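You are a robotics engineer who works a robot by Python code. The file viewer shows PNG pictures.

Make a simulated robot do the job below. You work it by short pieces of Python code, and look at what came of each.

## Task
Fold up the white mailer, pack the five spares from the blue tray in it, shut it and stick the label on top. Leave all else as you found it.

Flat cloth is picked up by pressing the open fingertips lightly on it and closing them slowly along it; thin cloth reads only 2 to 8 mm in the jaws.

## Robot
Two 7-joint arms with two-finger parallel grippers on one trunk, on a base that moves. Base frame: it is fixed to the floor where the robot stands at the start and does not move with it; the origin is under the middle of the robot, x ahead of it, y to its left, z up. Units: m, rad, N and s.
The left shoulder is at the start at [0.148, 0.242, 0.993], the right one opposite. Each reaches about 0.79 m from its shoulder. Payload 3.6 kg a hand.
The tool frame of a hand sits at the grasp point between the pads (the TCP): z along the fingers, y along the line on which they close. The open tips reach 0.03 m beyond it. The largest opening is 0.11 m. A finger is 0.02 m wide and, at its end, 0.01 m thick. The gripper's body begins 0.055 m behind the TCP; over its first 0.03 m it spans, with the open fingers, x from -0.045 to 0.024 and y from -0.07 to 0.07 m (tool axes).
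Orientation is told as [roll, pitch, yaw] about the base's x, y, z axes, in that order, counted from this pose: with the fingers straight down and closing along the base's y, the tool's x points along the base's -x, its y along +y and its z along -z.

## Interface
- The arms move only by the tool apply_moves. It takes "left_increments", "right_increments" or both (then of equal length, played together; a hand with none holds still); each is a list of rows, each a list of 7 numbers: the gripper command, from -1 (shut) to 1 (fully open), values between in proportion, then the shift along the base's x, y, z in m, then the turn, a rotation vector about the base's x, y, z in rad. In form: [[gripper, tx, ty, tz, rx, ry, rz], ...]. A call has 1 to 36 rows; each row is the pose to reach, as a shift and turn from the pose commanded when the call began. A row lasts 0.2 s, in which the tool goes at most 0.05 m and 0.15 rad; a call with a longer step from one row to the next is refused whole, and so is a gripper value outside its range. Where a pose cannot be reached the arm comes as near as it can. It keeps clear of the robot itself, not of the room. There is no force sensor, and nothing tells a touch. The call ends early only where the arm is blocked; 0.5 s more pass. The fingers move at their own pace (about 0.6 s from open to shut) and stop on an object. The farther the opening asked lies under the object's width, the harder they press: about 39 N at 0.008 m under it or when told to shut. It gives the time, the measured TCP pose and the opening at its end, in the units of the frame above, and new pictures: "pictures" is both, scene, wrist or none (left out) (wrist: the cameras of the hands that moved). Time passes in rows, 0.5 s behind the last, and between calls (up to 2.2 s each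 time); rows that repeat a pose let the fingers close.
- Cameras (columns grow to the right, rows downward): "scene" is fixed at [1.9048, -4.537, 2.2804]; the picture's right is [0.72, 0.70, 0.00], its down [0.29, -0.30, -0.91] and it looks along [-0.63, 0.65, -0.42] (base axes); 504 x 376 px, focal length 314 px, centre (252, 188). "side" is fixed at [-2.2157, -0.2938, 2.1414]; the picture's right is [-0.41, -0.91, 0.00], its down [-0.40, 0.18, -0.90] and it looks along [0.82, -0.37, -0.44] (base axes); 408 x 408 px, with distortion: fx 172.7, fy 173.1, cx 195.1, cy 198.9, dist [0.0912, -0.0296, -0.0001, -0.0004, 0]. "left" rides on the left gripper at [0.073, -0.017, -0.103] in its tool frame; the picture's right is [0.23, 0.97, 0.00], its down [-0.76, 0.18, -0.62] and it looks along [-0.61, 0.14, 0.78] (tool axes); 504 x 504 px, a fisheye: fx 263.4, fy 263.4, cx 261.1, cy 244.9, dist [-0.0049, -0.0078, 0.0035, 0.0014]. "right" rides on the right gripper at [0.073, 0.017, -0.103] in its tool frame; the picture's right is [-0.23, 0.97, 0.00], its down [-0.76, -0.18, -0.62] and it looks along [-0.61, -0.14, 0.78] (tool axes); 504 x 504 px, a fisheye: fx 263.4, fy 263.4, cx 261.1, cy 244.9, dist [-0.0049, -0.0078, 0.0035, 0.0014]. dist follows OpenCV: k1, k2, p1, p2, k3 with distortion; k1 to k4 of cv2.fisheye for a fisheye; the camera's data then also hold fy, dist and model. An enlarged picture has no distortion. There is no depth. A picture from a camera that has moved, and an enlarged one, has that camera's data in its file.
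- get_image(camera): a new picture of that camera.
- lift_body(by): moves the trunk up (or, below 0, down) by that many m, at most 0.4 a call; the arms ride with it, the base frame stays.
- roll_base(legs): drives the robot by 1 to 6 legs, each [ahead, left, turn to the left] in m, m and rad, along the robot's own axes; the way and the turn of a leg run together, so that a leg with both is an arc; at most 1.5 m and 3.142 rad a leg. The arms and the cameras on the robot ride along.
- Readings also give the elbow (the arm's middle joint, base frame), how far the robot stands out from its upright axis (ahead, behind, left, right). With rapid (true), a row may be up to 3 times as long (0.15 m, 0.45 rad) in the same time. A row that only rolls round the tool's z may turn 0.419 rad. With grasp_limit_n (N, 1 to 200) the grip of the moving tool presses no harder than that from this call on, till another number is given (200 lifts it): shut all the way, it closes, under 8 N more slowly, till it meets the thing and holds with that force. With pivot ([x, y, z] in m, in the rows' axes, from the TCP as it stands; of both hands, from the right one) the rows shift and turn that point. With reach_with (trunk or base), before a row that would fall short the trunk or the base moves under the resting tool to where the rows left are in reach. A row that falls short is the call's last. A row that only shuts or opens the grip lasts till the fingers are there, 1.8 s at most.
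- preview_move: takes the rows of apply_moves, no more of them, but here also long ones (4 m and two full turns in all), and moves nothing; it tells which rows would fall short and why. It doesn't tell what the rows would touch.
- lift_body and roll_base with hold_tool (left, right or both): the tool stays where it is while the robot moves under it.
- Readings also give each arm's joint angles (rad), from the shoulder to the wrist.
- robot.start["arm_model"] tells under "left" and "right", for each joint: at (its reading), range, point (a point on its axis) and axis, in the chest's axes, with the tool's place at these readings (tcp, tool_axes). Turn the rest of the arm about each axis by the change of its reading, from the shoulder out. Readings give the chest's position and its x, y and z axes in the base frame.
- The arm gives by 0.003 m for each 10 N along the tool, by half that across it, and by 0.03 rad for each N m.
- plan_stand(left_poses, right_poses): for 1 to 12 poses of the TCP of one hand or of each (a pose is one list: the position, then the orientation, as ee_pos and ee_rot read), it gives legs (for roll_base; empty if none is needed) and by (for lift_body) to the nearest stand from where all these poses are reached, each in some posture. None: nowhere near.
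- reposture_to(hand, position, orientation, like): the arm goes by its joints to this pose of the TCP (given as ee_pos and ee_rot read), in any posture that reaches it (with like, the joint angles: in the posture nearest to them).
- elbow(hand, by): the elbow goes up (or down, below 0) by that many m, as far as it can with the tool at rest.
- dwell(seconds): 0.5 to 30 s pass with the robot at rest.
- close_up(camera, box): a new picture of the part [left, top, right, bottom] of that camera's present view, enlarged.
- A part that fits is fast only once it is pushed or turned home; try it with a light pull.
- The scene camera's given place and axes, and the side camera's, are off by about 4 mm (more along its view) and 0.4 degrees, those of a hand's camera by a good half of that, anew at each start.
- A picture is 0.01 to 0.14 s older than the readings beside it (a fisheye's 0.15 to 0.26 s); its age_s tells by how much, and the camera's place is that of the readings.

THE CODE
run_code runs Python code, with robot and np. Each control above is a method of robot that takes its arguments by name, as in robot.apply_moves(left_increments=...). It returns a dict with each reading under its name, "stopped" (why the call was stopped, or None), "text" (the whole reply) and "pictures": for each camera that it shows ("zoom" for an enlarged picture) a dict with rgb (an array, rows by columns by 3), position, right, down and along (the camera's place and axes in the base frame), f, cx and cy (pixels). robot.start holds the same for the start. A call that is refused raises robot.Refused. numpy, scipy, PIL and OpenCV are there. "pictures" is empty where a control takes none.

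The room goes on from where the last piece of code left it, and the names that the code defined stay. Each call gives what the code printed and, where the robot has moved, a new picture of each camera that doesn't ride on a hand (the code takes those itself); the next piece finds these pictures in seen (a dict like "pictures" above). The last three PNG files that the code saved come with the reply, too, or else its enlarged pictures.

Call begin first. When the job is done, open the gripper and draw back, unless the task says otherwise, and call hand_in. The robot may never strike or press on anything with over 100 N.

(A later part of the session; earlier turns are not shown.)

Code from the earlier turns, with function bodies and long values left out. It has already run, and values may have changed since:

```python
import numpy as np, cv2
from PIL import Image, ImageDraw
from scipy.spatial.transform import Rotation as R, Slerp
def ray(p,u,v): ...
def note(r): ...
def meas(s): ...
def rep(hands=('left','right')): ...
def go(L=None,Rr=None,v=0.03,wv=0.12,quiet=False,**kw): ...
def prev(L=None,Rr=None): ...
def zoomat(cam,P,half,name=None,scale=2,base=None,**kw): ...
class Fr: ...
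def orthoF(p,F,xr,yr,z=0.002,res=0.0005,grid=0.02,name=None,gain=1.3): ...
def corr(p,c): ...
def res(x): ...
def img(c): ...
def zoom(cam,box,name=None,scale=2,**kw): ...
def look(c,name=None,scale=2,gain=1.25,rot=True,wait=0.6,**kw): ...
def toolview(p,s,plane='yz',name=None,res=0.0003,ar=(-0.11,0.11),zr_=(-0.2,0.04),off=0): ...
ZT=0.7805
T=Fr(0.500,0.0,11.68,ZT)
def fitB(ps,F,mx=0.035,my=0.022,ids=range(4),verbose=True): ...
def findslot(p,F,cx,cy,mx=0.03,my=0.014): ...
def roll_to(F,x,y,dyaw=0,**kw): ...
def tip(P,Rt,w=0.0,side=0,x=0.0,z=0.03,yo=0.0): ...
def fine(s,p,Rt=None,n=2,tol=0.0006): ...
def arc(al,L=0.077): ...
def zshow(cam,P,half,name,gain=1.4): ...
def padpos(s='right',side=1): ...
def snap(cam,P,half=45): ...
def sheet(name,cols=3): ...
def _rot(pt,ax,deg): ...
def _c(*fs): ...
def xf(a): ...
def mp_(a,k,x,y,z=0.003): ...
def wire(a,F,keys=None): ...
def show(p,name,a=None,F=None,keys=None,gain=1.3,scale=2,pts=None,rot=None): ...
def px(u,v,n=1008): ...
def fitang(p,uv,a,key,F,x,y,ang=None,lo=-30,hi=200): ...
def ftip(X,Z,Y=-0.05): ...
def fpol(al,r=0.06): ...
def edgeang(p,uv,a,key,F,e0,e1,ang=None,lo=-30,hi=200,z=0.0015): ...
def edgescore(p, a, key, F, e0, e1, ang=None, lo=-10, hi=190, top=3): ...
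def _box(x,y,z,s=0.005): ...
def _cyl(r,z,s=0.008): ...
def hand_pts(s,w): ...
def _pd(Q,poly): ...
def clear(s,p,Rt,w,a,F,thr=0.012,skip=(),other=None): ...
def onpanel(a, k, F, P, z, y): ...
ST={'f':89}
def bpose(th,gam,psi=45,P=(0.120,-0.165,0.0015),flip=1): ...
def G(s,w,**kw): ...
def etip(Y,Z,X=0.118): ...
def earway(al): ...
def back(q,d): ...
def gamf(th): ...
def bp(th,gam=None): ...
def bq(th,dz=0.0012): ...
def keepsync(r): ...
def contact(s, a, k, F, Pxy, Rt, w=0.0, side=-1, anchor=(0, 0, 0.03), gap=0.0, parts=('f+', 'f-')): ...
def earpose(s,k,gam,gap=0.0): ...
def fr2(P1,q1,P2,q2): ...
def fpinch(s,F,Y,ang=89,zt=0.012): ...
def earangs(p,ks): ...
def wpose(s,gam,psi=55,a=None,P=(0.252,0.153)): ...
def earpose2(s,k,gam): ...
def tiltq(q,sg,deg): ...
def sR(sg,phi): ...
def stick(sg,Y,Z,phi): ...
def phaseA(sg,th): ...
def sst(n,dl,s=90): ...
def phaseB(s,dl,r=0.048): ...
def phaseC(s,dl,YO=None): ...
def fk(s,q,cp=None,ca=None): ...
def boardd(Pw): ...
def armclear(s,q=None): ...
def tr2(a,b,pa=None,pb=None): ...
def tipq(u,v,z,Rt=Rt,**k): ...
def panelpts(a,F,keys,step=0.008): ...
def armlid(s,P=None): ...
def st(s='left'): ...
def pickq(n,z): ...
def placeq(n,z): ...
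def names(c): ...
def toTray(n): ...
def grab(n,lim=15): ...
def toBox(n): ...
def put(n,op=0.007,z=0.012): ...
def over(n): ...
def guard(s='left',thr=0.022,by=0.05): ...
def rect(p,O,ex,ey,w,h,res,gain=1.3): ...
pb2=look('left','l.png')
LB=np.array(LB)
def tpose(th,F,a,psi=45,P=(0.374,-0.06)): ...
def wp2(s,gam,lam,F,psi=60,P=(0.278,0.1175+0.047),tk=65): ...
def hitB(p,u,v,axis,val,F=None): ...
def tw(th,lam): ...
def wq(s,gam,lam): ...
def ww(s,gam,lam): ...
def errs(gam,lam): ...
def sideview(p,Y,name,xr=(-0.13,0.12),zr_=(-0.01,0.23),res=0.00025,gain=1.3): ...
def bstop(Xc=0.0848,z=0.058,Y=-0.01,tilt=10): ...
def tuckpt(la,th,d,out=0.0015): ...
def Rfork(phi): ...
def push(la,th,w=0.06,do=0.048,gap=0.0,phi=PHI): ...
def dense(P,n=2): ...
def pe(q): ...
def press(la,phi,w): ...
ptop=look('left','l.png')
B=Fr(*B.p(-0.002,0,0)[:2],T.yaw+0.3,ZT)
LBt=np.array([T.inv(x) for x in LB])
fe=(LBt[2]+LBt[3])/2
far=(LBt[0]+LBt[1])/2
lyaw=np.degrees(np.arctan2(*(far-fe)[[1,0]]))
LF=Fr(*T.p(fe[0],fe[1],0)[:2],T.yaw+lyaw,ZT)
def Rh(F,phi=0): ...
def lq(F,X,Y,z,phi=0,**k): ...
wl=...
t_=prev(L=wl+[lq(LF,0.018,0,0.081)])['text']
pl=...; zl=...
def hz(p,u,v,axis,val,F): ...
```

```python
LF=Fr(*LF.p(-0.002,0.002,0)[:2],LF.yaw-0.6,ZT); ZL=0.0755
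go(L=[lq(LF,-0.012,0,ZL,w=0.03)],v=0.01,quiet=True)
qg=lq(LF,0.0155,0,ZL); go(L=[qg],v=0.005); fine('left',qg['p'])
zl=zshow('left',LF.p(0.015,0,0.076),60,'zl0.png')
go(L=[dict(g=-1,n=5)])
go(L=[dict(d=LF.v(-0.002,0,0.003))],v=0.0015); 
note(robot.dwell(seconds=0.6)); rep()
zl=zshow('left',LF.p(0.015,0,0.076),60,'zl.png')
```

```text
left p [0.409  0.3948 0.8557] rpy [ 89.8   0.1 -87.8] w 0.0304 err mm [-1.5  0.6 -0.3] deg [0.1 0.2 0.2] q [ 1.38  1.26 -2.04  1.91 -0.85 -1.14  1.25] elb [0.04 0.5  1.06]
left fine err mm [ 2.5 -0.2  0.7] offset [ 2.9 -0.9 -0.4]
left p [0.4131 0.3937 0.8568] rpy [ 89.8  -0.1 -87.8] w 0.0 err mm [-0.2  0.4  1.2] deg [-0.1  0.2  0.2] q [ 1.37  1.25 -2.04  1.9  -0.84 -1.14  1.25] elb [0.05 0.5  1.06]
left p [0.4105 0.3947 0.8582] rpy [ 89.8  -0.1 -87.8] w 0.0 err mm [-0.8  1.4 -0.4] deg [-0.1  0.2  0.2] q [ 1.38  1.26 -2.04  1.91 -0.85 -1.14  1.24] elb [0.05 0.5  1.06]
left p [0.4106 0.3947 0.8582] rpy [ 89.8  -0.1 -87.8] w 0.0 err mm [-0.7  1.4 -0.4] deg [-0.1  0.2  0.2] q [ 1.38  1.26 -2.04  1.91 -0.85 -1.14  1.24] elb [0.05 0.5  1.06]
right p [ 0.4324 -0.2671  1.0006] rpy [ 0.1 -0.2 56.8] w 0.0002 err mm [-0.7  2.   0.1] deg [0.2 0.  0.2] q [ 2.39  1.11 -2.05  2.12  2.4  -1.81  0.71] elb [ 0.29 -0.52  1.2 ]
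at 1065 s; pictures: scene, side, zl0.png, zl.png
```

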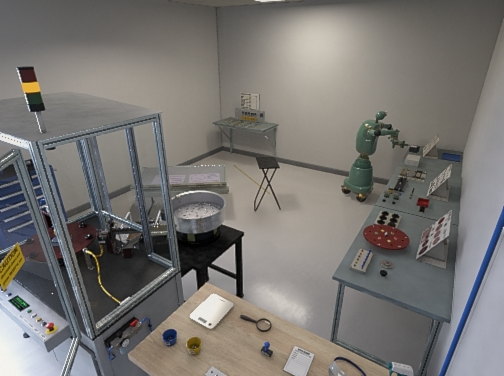

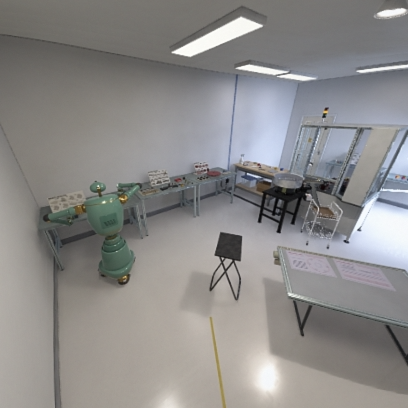

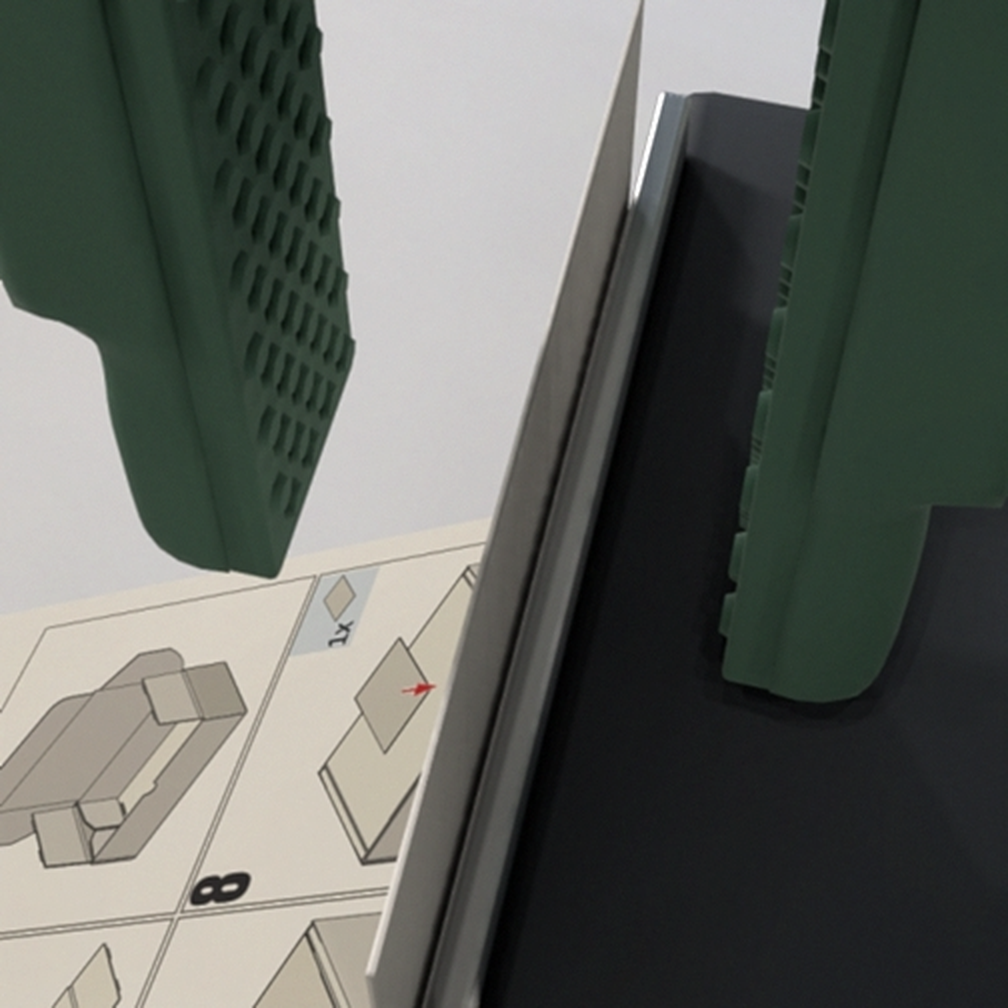

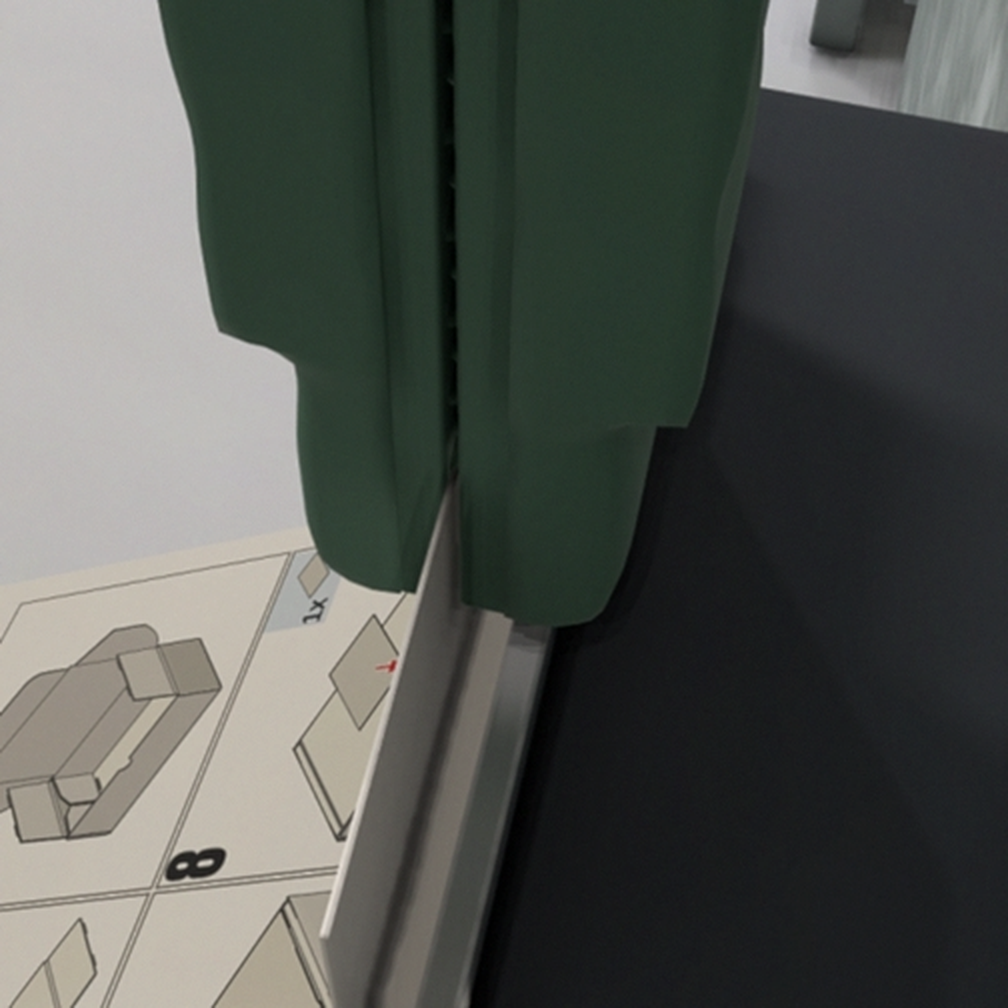

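```python
go(L=[dict(d=LF.v(-0.002,0,0.012))],v=0.003)
pl=look('left','l0.png')
go(L=[dict(d=LF.v(-0.008,0,0.03))],v=0.006)
pl=look('left','l.png')
zs=zoom('scene',[403,138,423,153],'s.png')
```

```text
left p [0.4084 0.3936 0.8703] rpy [ 89.8  -0.1 -87.8] w 0.0 err mm [-0.9  0.4 -0.3] deg [-0.1  0.2  0.2] q [ 1.4   1.29 -2.03  1.95 -0.84 -1.11  1.21] elb [0.04 0.5  1.07]
left p [0.3992 0.3935 0.9012] rpy [ 89.8  -0.1 -87.8] w 0.0 err mm [-2.1  0.6  0.6] deg [-0.1  0.2  0.2] q [ 1.44  1.38 -2.    2.06 -0.82 -1.04  1.12] elb [0.01 0.5  1.08]
at 1069 s; pictures: scene, side, l0.png, l.png, s.png
```

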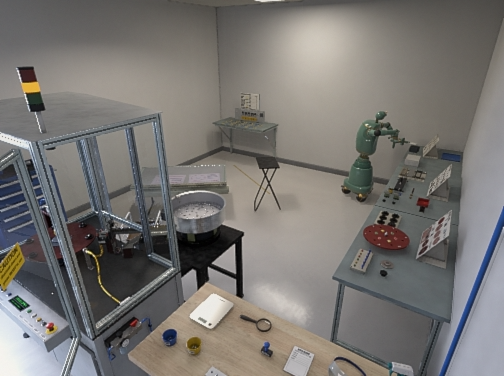

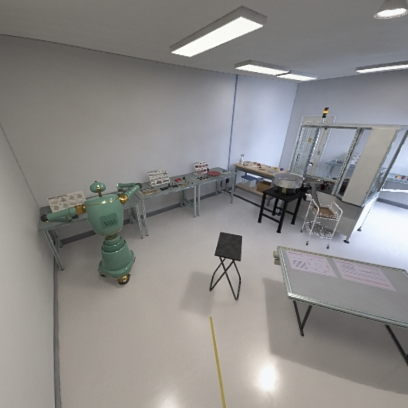

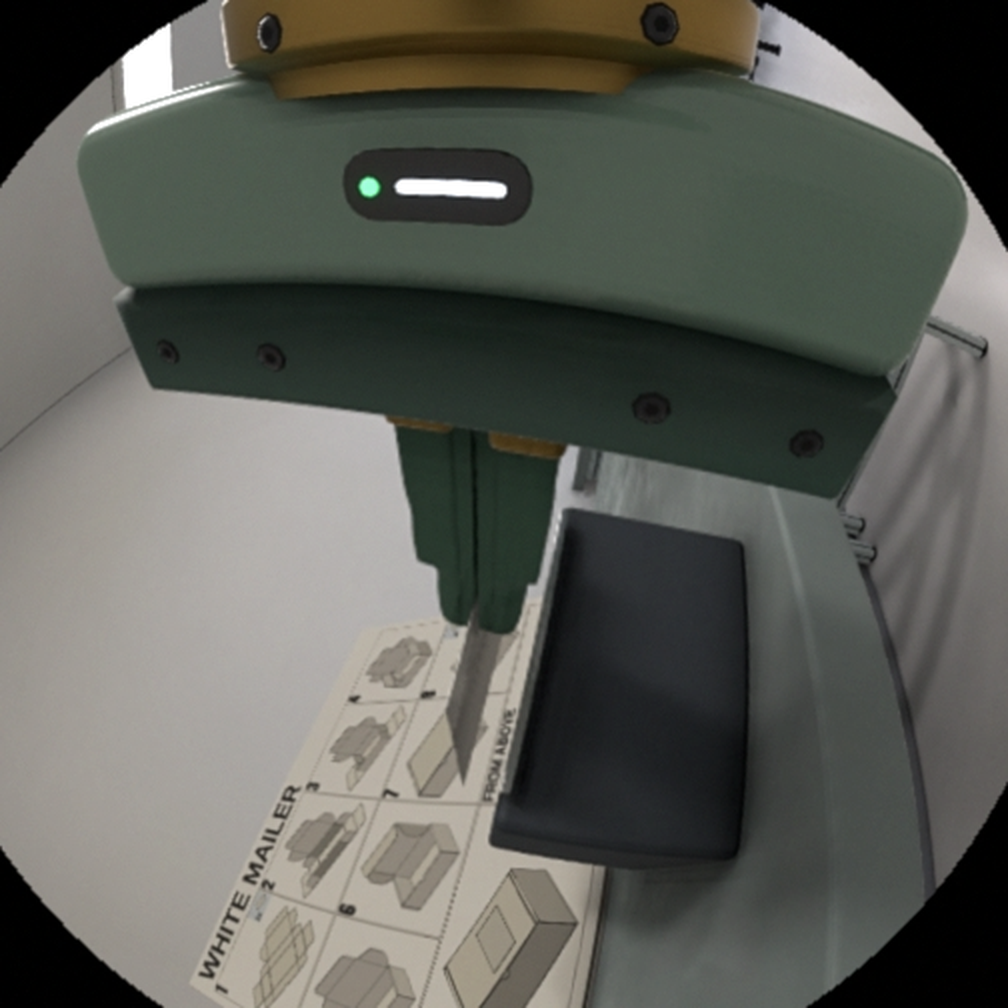

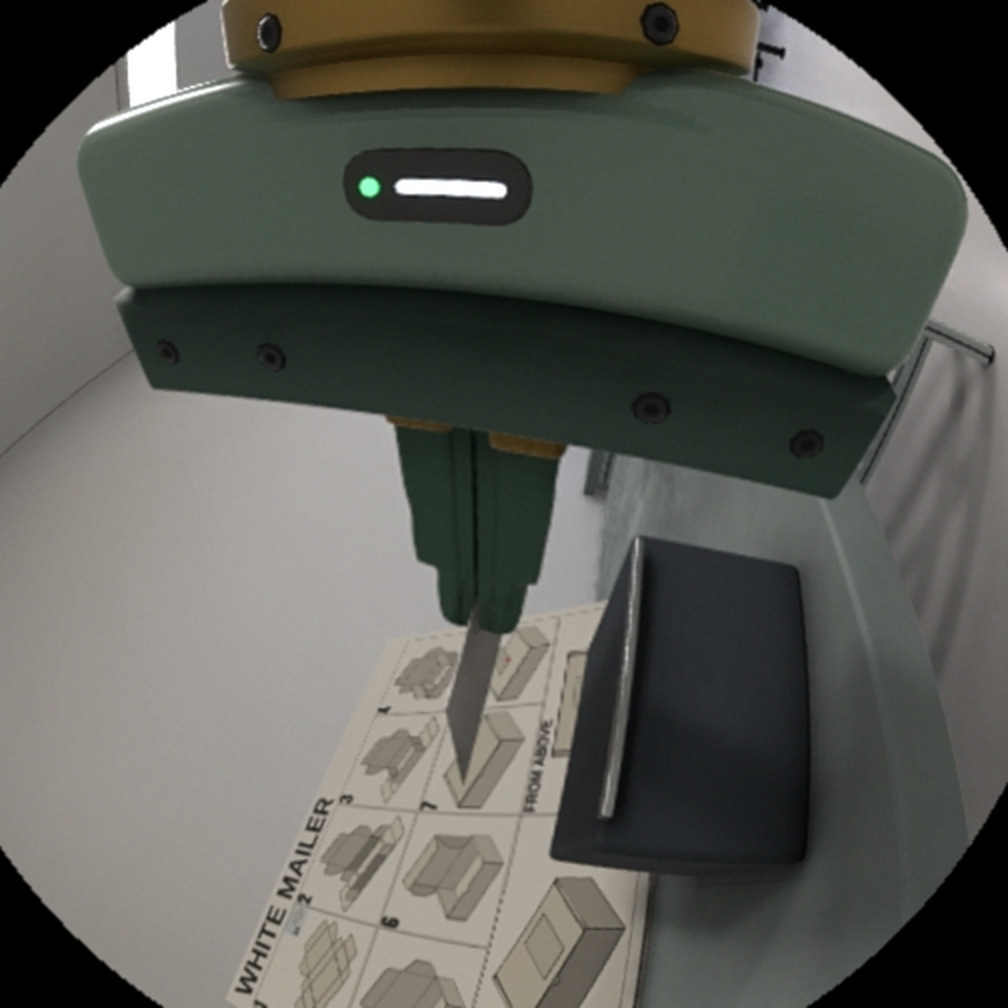

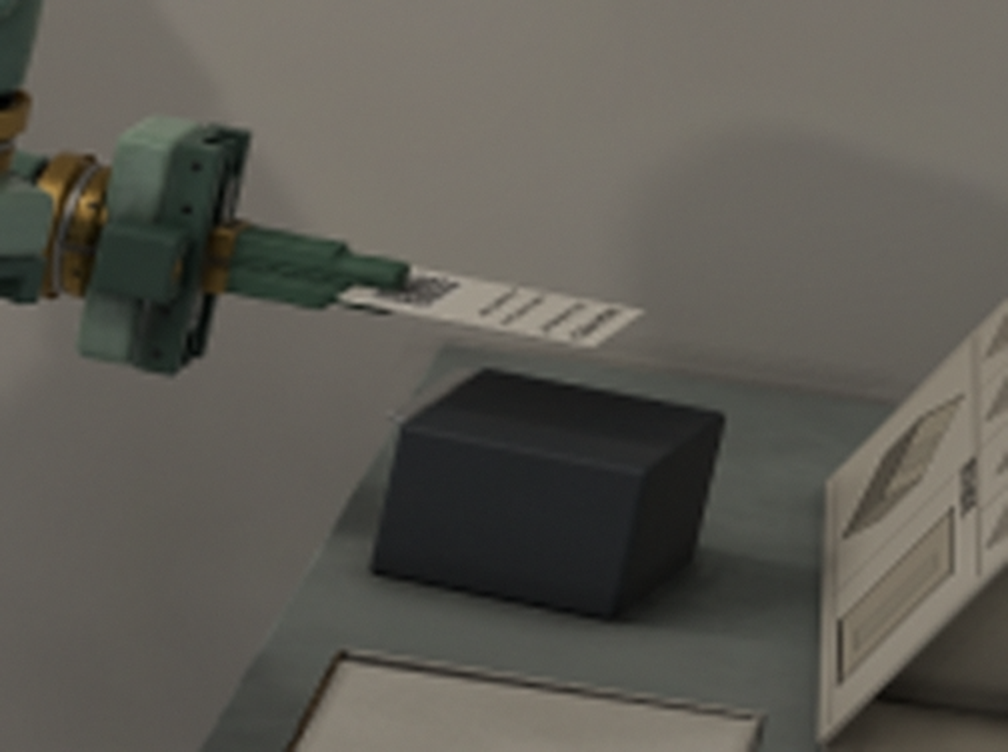

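```python
wl=[lq(T,0.035,0.38,0.17,5),lq(T,0.035,0.20,0.17,7),lq(T,0.0,0.03,0.17,7)]
t_=prev(L=wl)['text']; assert t_.startswith('every')
for x in wl: go(L=[x],quiet=True,v=0.025); st()
r=roll_to(B,-0.56,0.0,dyaw=0); st(); st('right'); print(B.inv(meas('left')[0]))
t_=prev(L=[lq(B,-0.039,-0.02,0.14,7),lq(B,-0.039,-0.02,0.093,7),lq(B,-0.039,-0.02,0.10,50)])['text']
qv=dict(p=B.p(0.0,-0.07,0.24),R=B.D(0,-10,90),w=0.11)
go(L=[lq(B,-0.039,-0.02,0.125,7)],v=0.015); st()
go(Rr=[dict(p=B.p(-0.02,-0.22,0.24),R=B.D(0,-10,80),w=0.11),dict(qv,p=B.p(0.01,-0.10,0.21))]); st('right')
pr=look('right','r.png')
```

```text
every row is in reach
   board 0.35 lid 0.442 elb [-0.353  0.586  0.311] tcp [0.004 0.381 0.174] q [ 1.56  1.33 -1.88  2.22 -0.21 -1.17  0.72]
   board 0.368 lid 0.292 elb [-0.221  0.48   0.254] tcp [0.003 0.2   0.173] q [ 1.44  0.75 -1.74  2.24  0.26 -1.85  0.73]
   board 0.401 lid 0.222 elb [-0.183  0.317  0.182] tcp [-0.03   0.032  0.173] q [ 1.26  0.18 -1.6   1.99  0.4  -2.26  0.75]
robot [-0.5633 -0.0045] 0.5 T [-0.4247 -0.1775] None chest [0.1937, -0.2426, 1.124]
   board 0.317 lid 0.108 elb [-0.06   0.1    0.187] tcp [ 0.093 -0.188  0.173] q [ 1.26  0.18 -1.6   1.99  0.4  -2.26  0.75]
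   board 0.707 lid 0.29 elb [-0.186 -0.685  0.421] tcp [ 0.009 -0.468  0.219] q [ 2.39  1.11 -2.05  2.12  2.4  -1.82  0.71]
[-0.0454 -0.0179  0.1727]
every row is in reach
left p [ 0.605  -0.1717  0.9098] rpy [ 82.9  -0.1 -78. ] w 0.0 err mm [-1.9  0.6  0.6] deg [-0.1  0.1  0. ] q [ 1.17  0.18 -1.68  1.97  0.3  -2.27  0.8 ] elb [0.4  0.08 0.94]
   board 0.32 lid 0.101 elb [-0.079  0.096  0.157] tcp [ 0.068 -0.189  0.129] q [ 1.17  0.18 -1.68  1.97  0.3  -2.27  0.8 ]
right p [ 0.6989 -0.2355  0.9896] rpy [  0.3 -10.  101.6] w 0.1098 err mm [-1.7 -1.3 -0.9] deg [-0.1  0.3 -0.3] q [ 2.    0.45 -1.74  1.43  2.39 -1.66 -0.12] elb [ 0.57 -0.52  1.18]
   board 0.493 lid 0.22 elb [-0.04  -0.521  0.403] tcp [ 0.147 -0.271  0.209] q [ 2.    0.45 -1.74  1.43  2.39 -1.66 -0.12]
at 1082 s; pictures: scene, side, r.png
```

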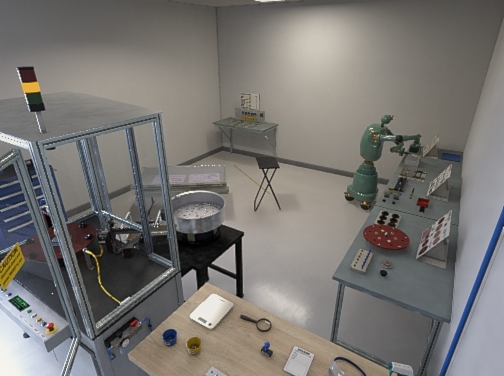

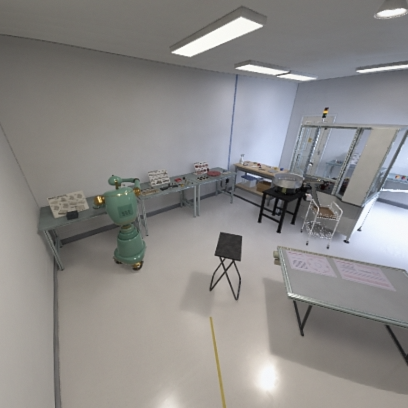

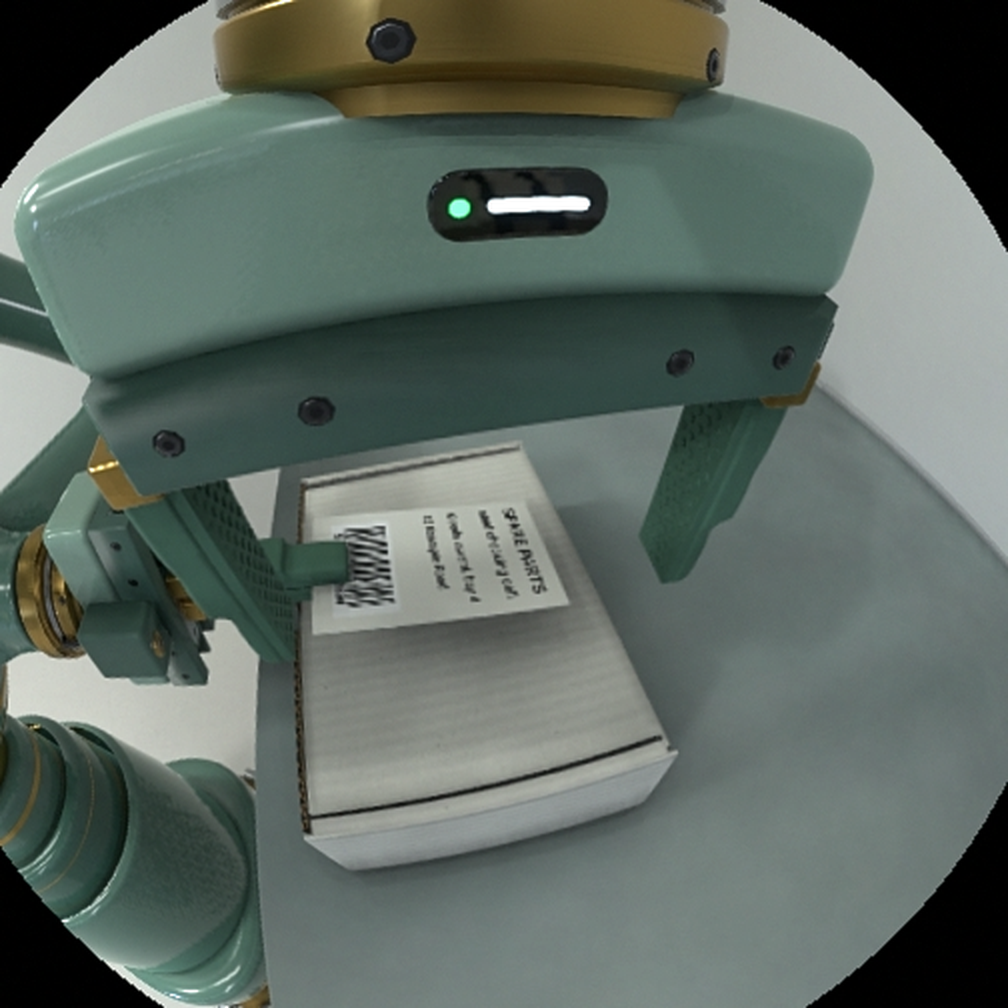

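```python
mp,mr=meas('left'); tipL=mp+mr.apply([0,0,0.03]); print('tip',B.inv(tipL))
zr=zshow('right',B.p(0.0,-0.02,0.11),85,'zr.png')
ex=mr.apply([0,0,1]); ey=mr.apply([1,0,0])
im=rect(zr,tipL+ex*0.12+ey*0.06,-ey,-ex,0.12,0.16,0.0002); d=ImageDraw.Draw(im,'RGBA')
for k in range(0,13): d.line([(k*50,0),(k*50,800)],fill=(0,0,255,50)); d.text((k*50+2,2),str(60-10*k),fill=(0,0,255,255))
for k in range(0,17): d.line([(0,k*50),(600,k*50)],fill=(255,0,0,50)); d.text((2,k*50+2),str(120-10*k),fill=(255,0,0,255))
im.save('a.png')
orthoF(pr,B,(-0.11,0.11),(-0.15,0.15),z=0.078,res=0.0003,grid=0.02,name='o.png')
```

```text
tip [-0.039  -0.0179  0.126 ]
at 1082 s; pictures: zr.png, a.png, o.png
```

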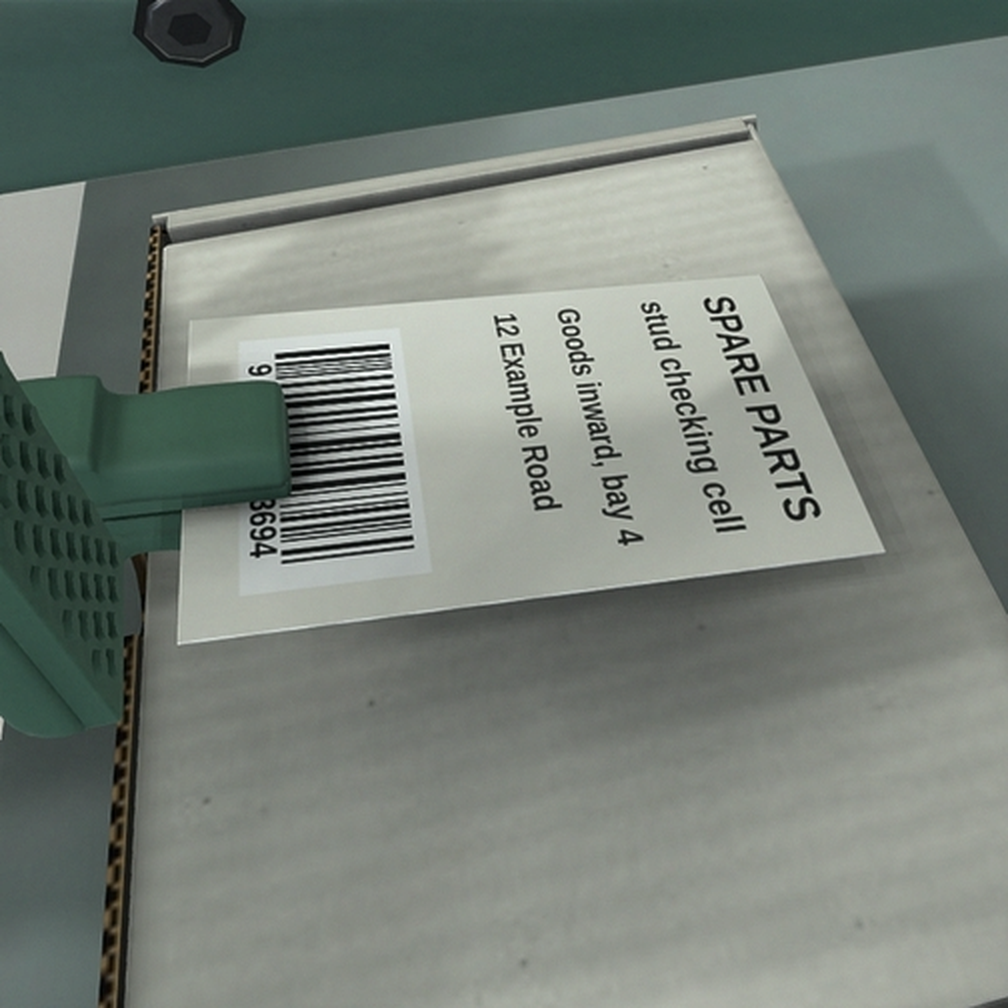

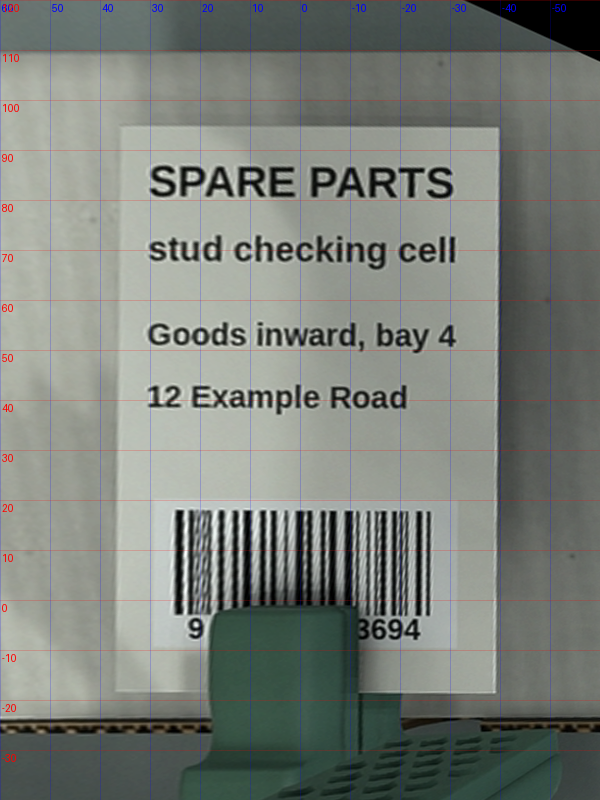

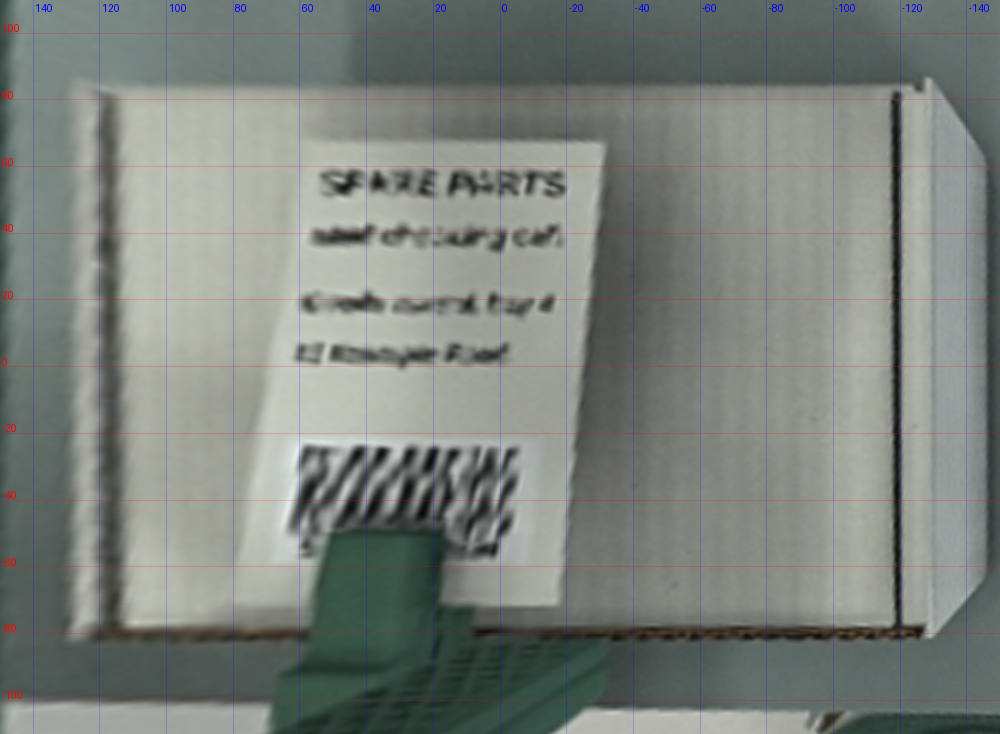

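```python
r=robot.elbow(hand='left',by=0.08); note(r); st()
XT,YT=-0.037,-0.019
go(L=[lq(B,XT,YT,0.105,9)],v=0.008,quiet=True)
q=lq(B,XT,YT,0.0965,9); go(L=[q],v=0.003); oLb=fine('left',q['p']); st()
zr=zshow('right',B.p(0.0,-0.02,0.09),85,'zr0.png')
go(L=[dict(w=0.005,n=4)])
note(robot.dwell(seconds=0.8))
zr=zshow('right',B.p(0.0,-0.02,0.09),85,'zr.png')
pl=look('left','l.png',wait=0)
```

```text
board 0.323 lid 0.099 elb [-0.037  0.075  0.237] tcp [ 0.07  -0.188  0.129] q [ 1.48  0.11 -1.96  1.97  0.76 -2.5   1.3 ]
left p [ 0.6088 -0.1708  0.8816] rpy [ 81.1   0.1 -78. ] w 0.0 err mm [-0.   0.1 -0.1] deg [ 0.1 -0.1  0. ] q [ 1.47  0.09 -2.01  1.91  0.73 -2.42  1.31] elb [0.45 0.06 1.01]
left fine err mm [-0.   0.3 -0.1] offset [0. 0. 0.]
   board 0.325 lid 0.088 elb [-0.038  0.068  0.228] tcp [ 0.072 -0.189  0.101] q [ 1.47  0.09 -2.01  1.91  0.74 -2.42  1.31]
left p [ 0.6086 -0.1704  0.8815] rpy [ 81.    0.1 -78. ] w 0.0039 err mm [-0.2  0.5 -0.2] deg [ 0.1 -0.   0. ] q [ 1.46  0.09 -2.01  1.91  0.73 -2.42  1.31] elb [0.45 0.06 1.01]
at 1088 s; pictures: scene, side, zr0.png, zr.png, l.png
```

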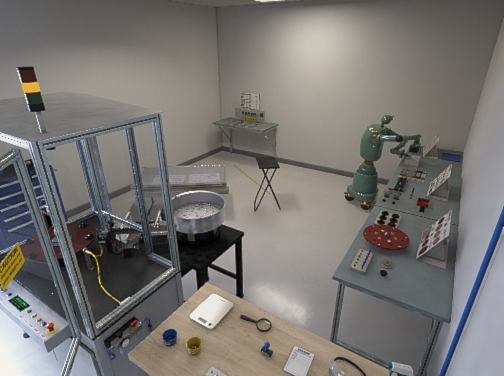

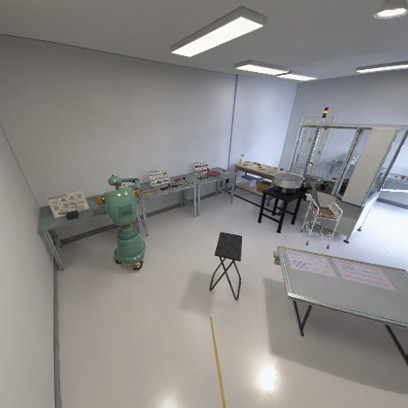

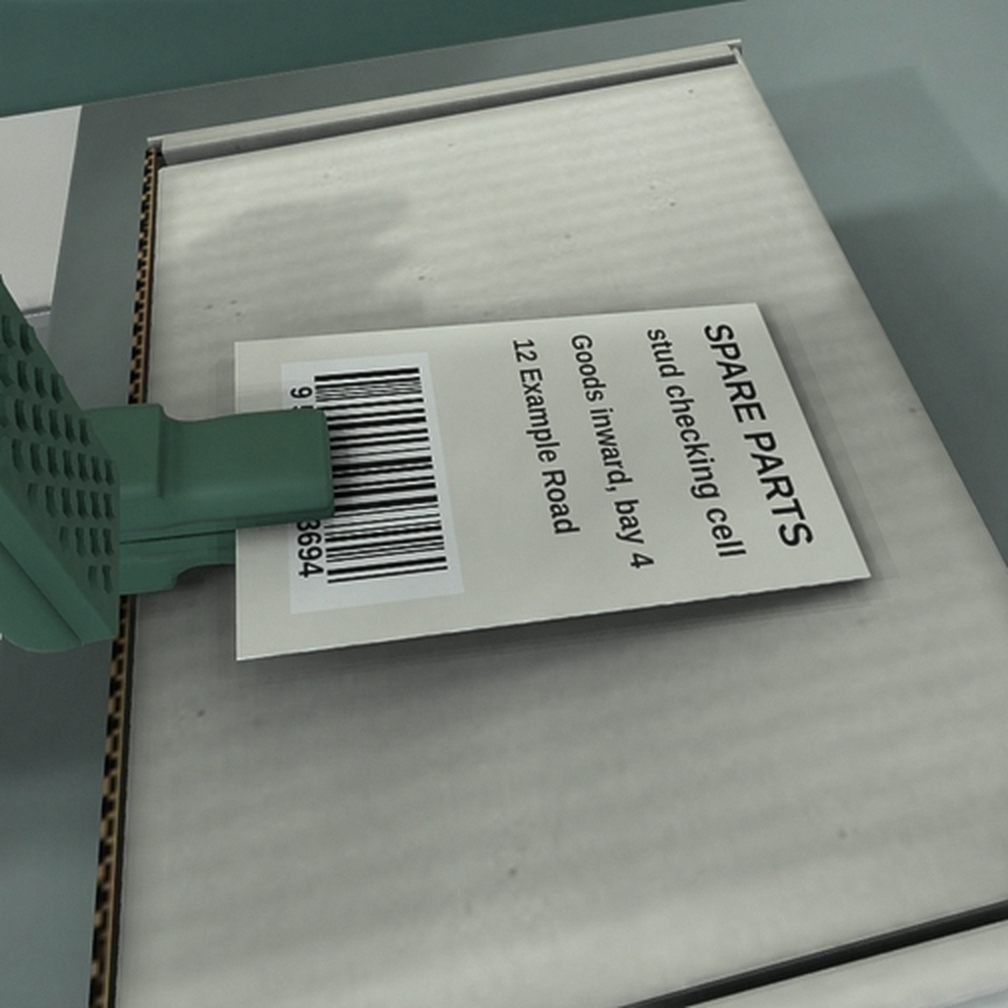

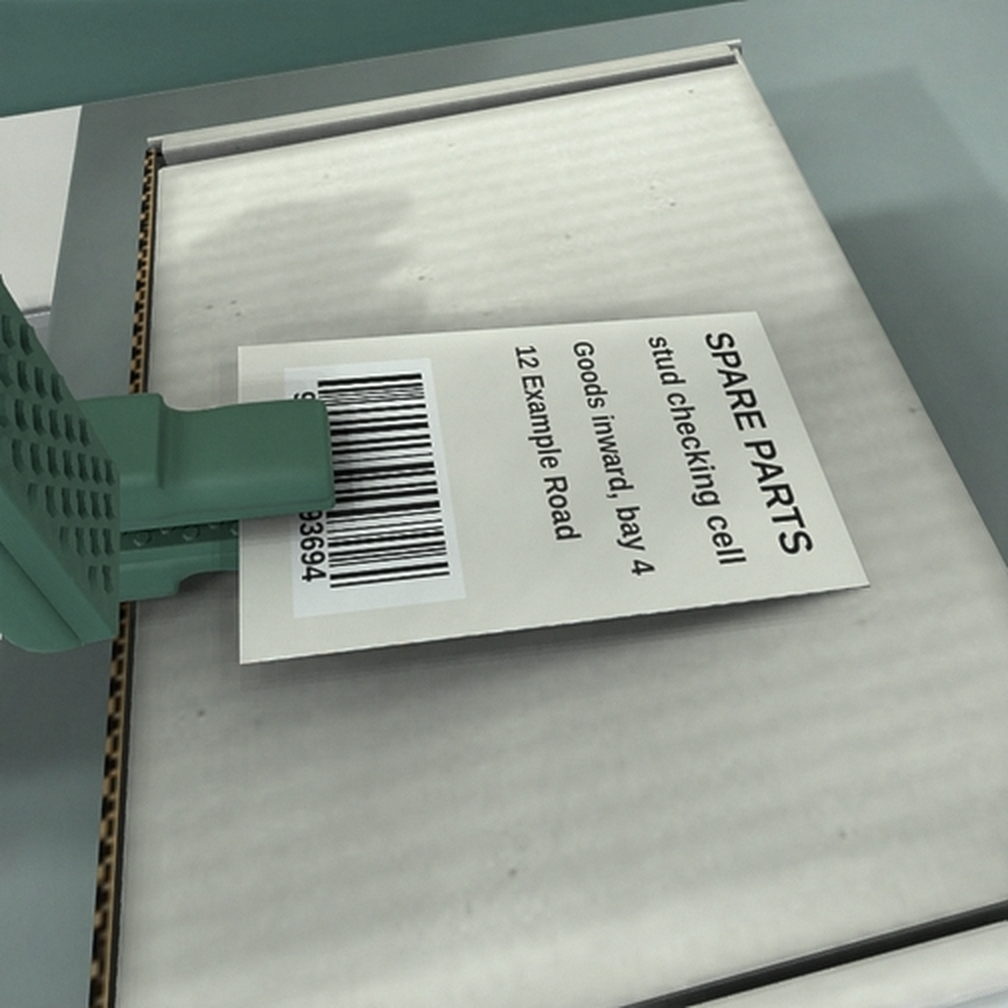

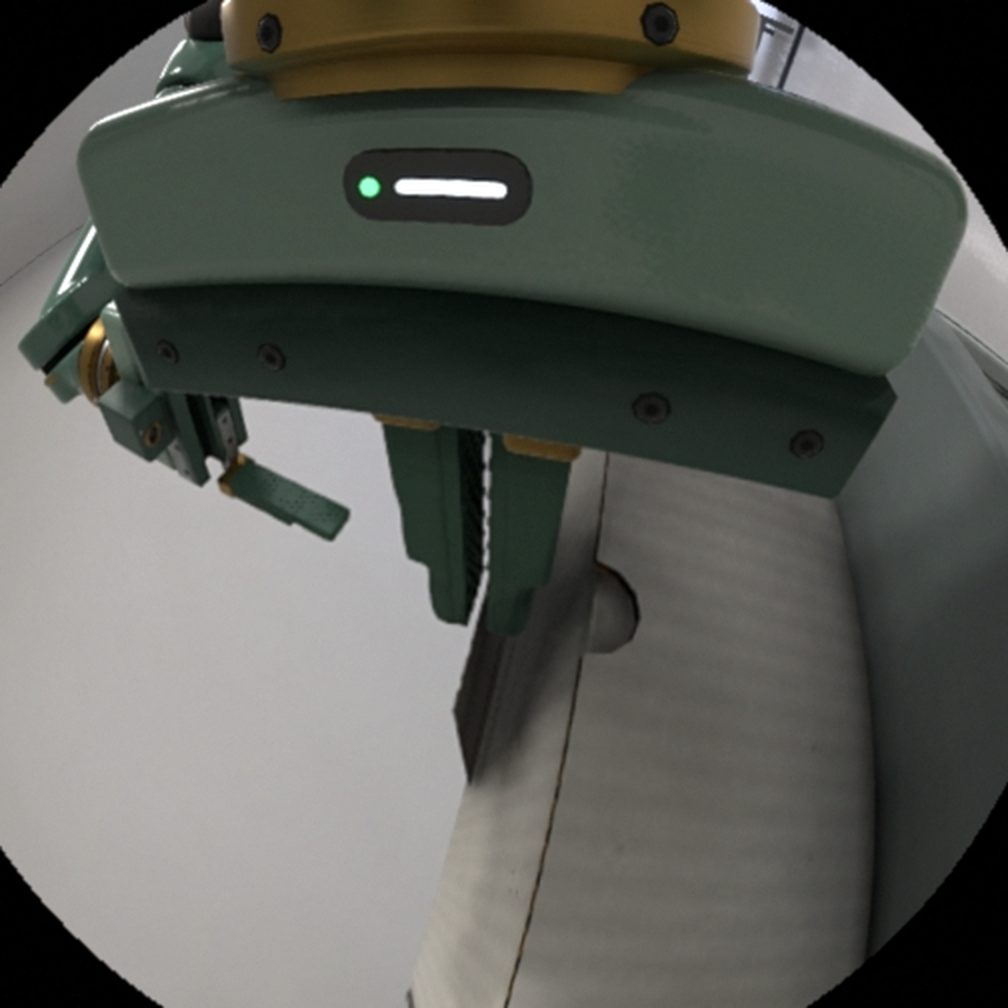

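```python
def lcorn(p):
    a=np.array(orthoF(p,B,(-0.075,0.075),(-0.075,0.045),z=0.079,res=0.0003,grid=0.01)); return a
a0=lcorn(zr)
go(L=[lq(B,XT-0.005,YT,0.095,9)],v=0.003)
note(robot.dwell(seconds=0.6))
zr2=zoomat('right',B.p(0.0,-0.02,0.09),85); a1=lcorn(zr2)
Image.fromarray(np.hstack([a0,a1])).save('o.png')
```

```text
left p [ 0.6047 -0.1706  0.8797] rpy [ 81.    0.1 -78. ] w 0.0039 err mm [ 0.8  1.3 -0.5] deg [ 0.1 -0.   0. ] q [ 1.45  0.09 -2.    1.92  0.73 -2.44  1.31] elb [0.45 0.06 1.01]
at 1089 s; pictures: scene, side, o.png
```

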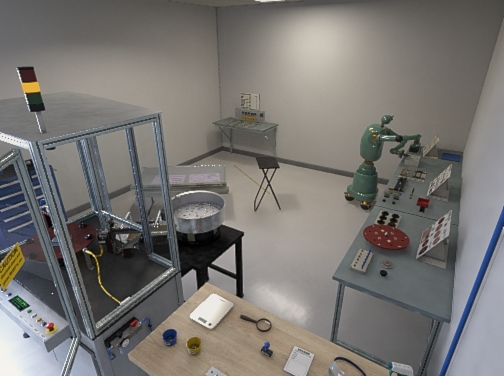

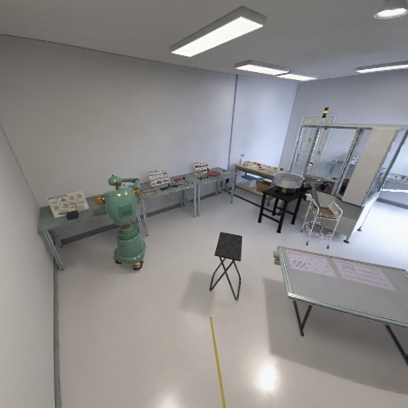

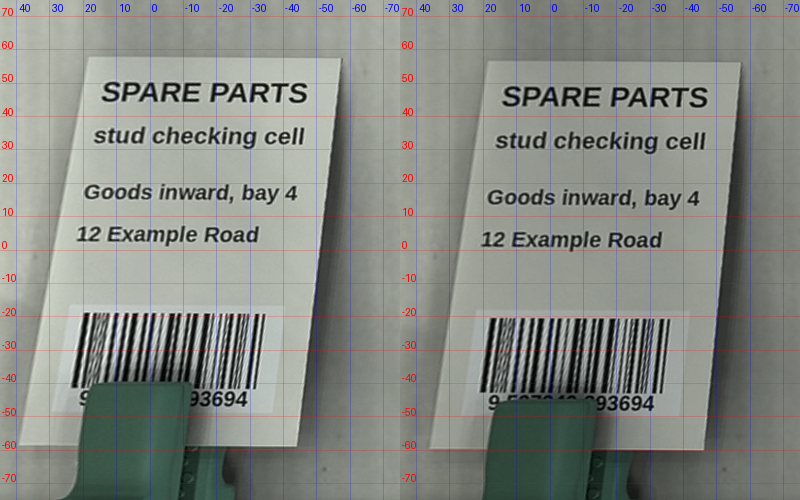

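```python
go(L=[lq(B,XT-0.030,YT,0.095,9)],v=0.013)
note(robot.dwell(seconds=0.8))
zr2=zshow('right',B.p(0.0,-0.02,0.09),85,'zr.png'); a2=lcorn(zr2)
Image.fromarray(np.hstack([a1,a2])).save('o.png')
```

```text
left p [ 0.5804 -0.1771  0.8803] rpy [ 81.    0.1 -78. ] w 0.0039 err mm [ 0.9 -0.   0.1] deg [ 0.1 -0.   0. ] q [ 1.38  0.09 -1.97  1.97  0.76 -2.58  1.35] elb [0.44 0.06 0.98]
at 1091 s; pictures: scene, side, zr.png, o.png
```

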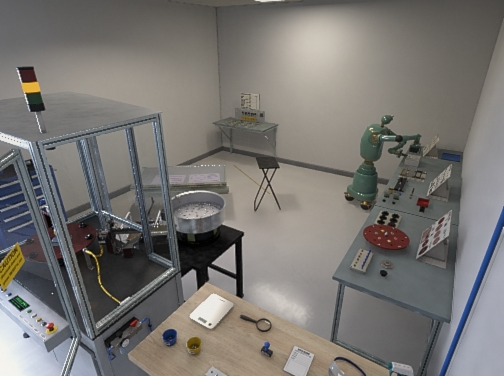

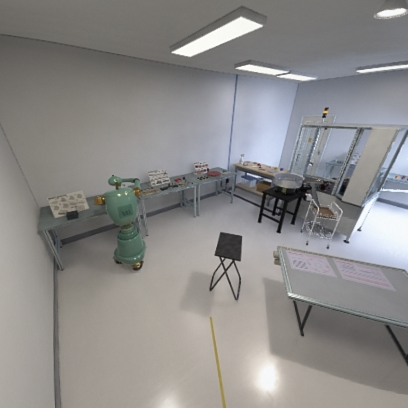

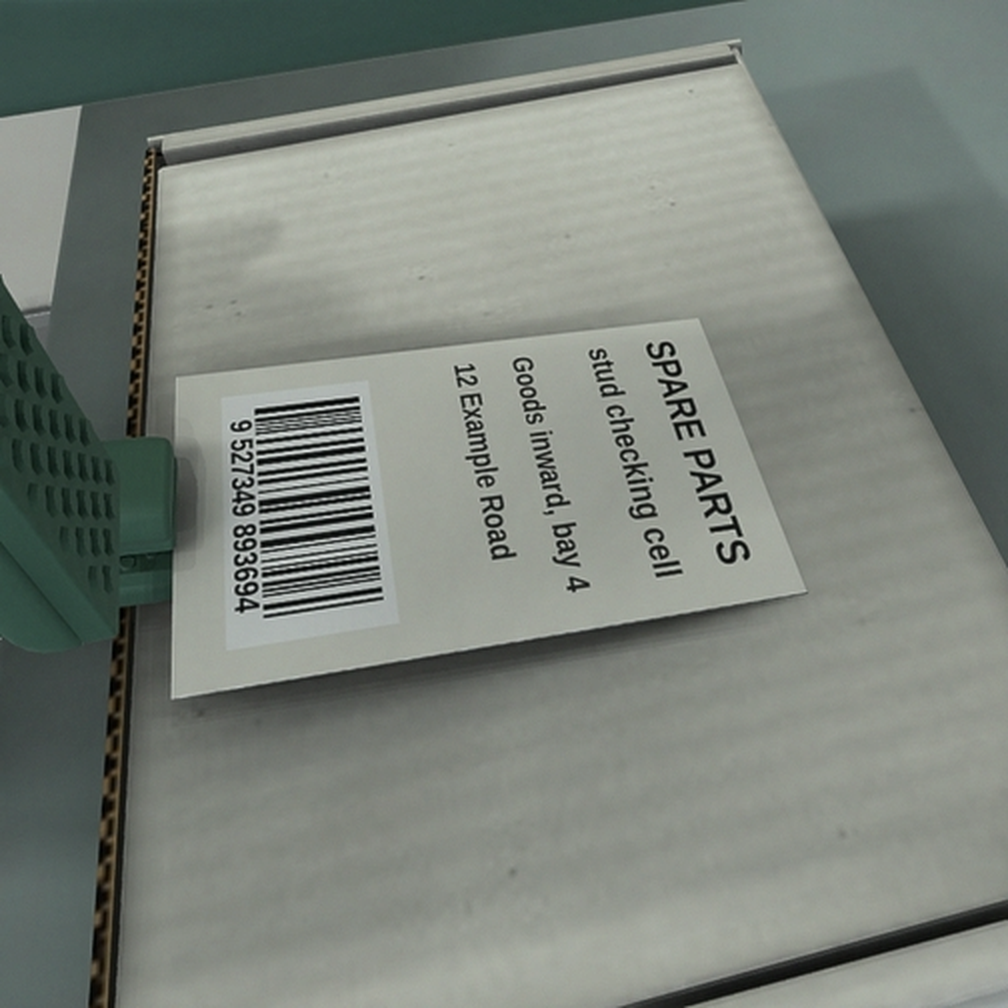

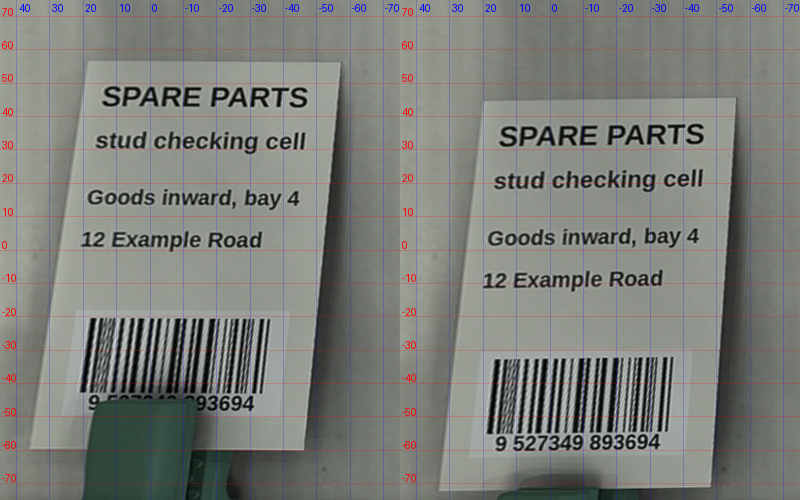

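```python
zl=zshow('left',B.p(-0.055,-0.01,0.088),60,'zl.png',gain=1.8)
mp,mr=meas('left'); print(B.inv(mp+mr.apply([0,0,0.03])))
zr3=zshow('right',B.p(-0.067,-0.02,0.09),35,'zr.png')
```

```text
[-0.066  -0.0191  0.0951]
at 1091 s; pictures: zl.png, zr.png
```

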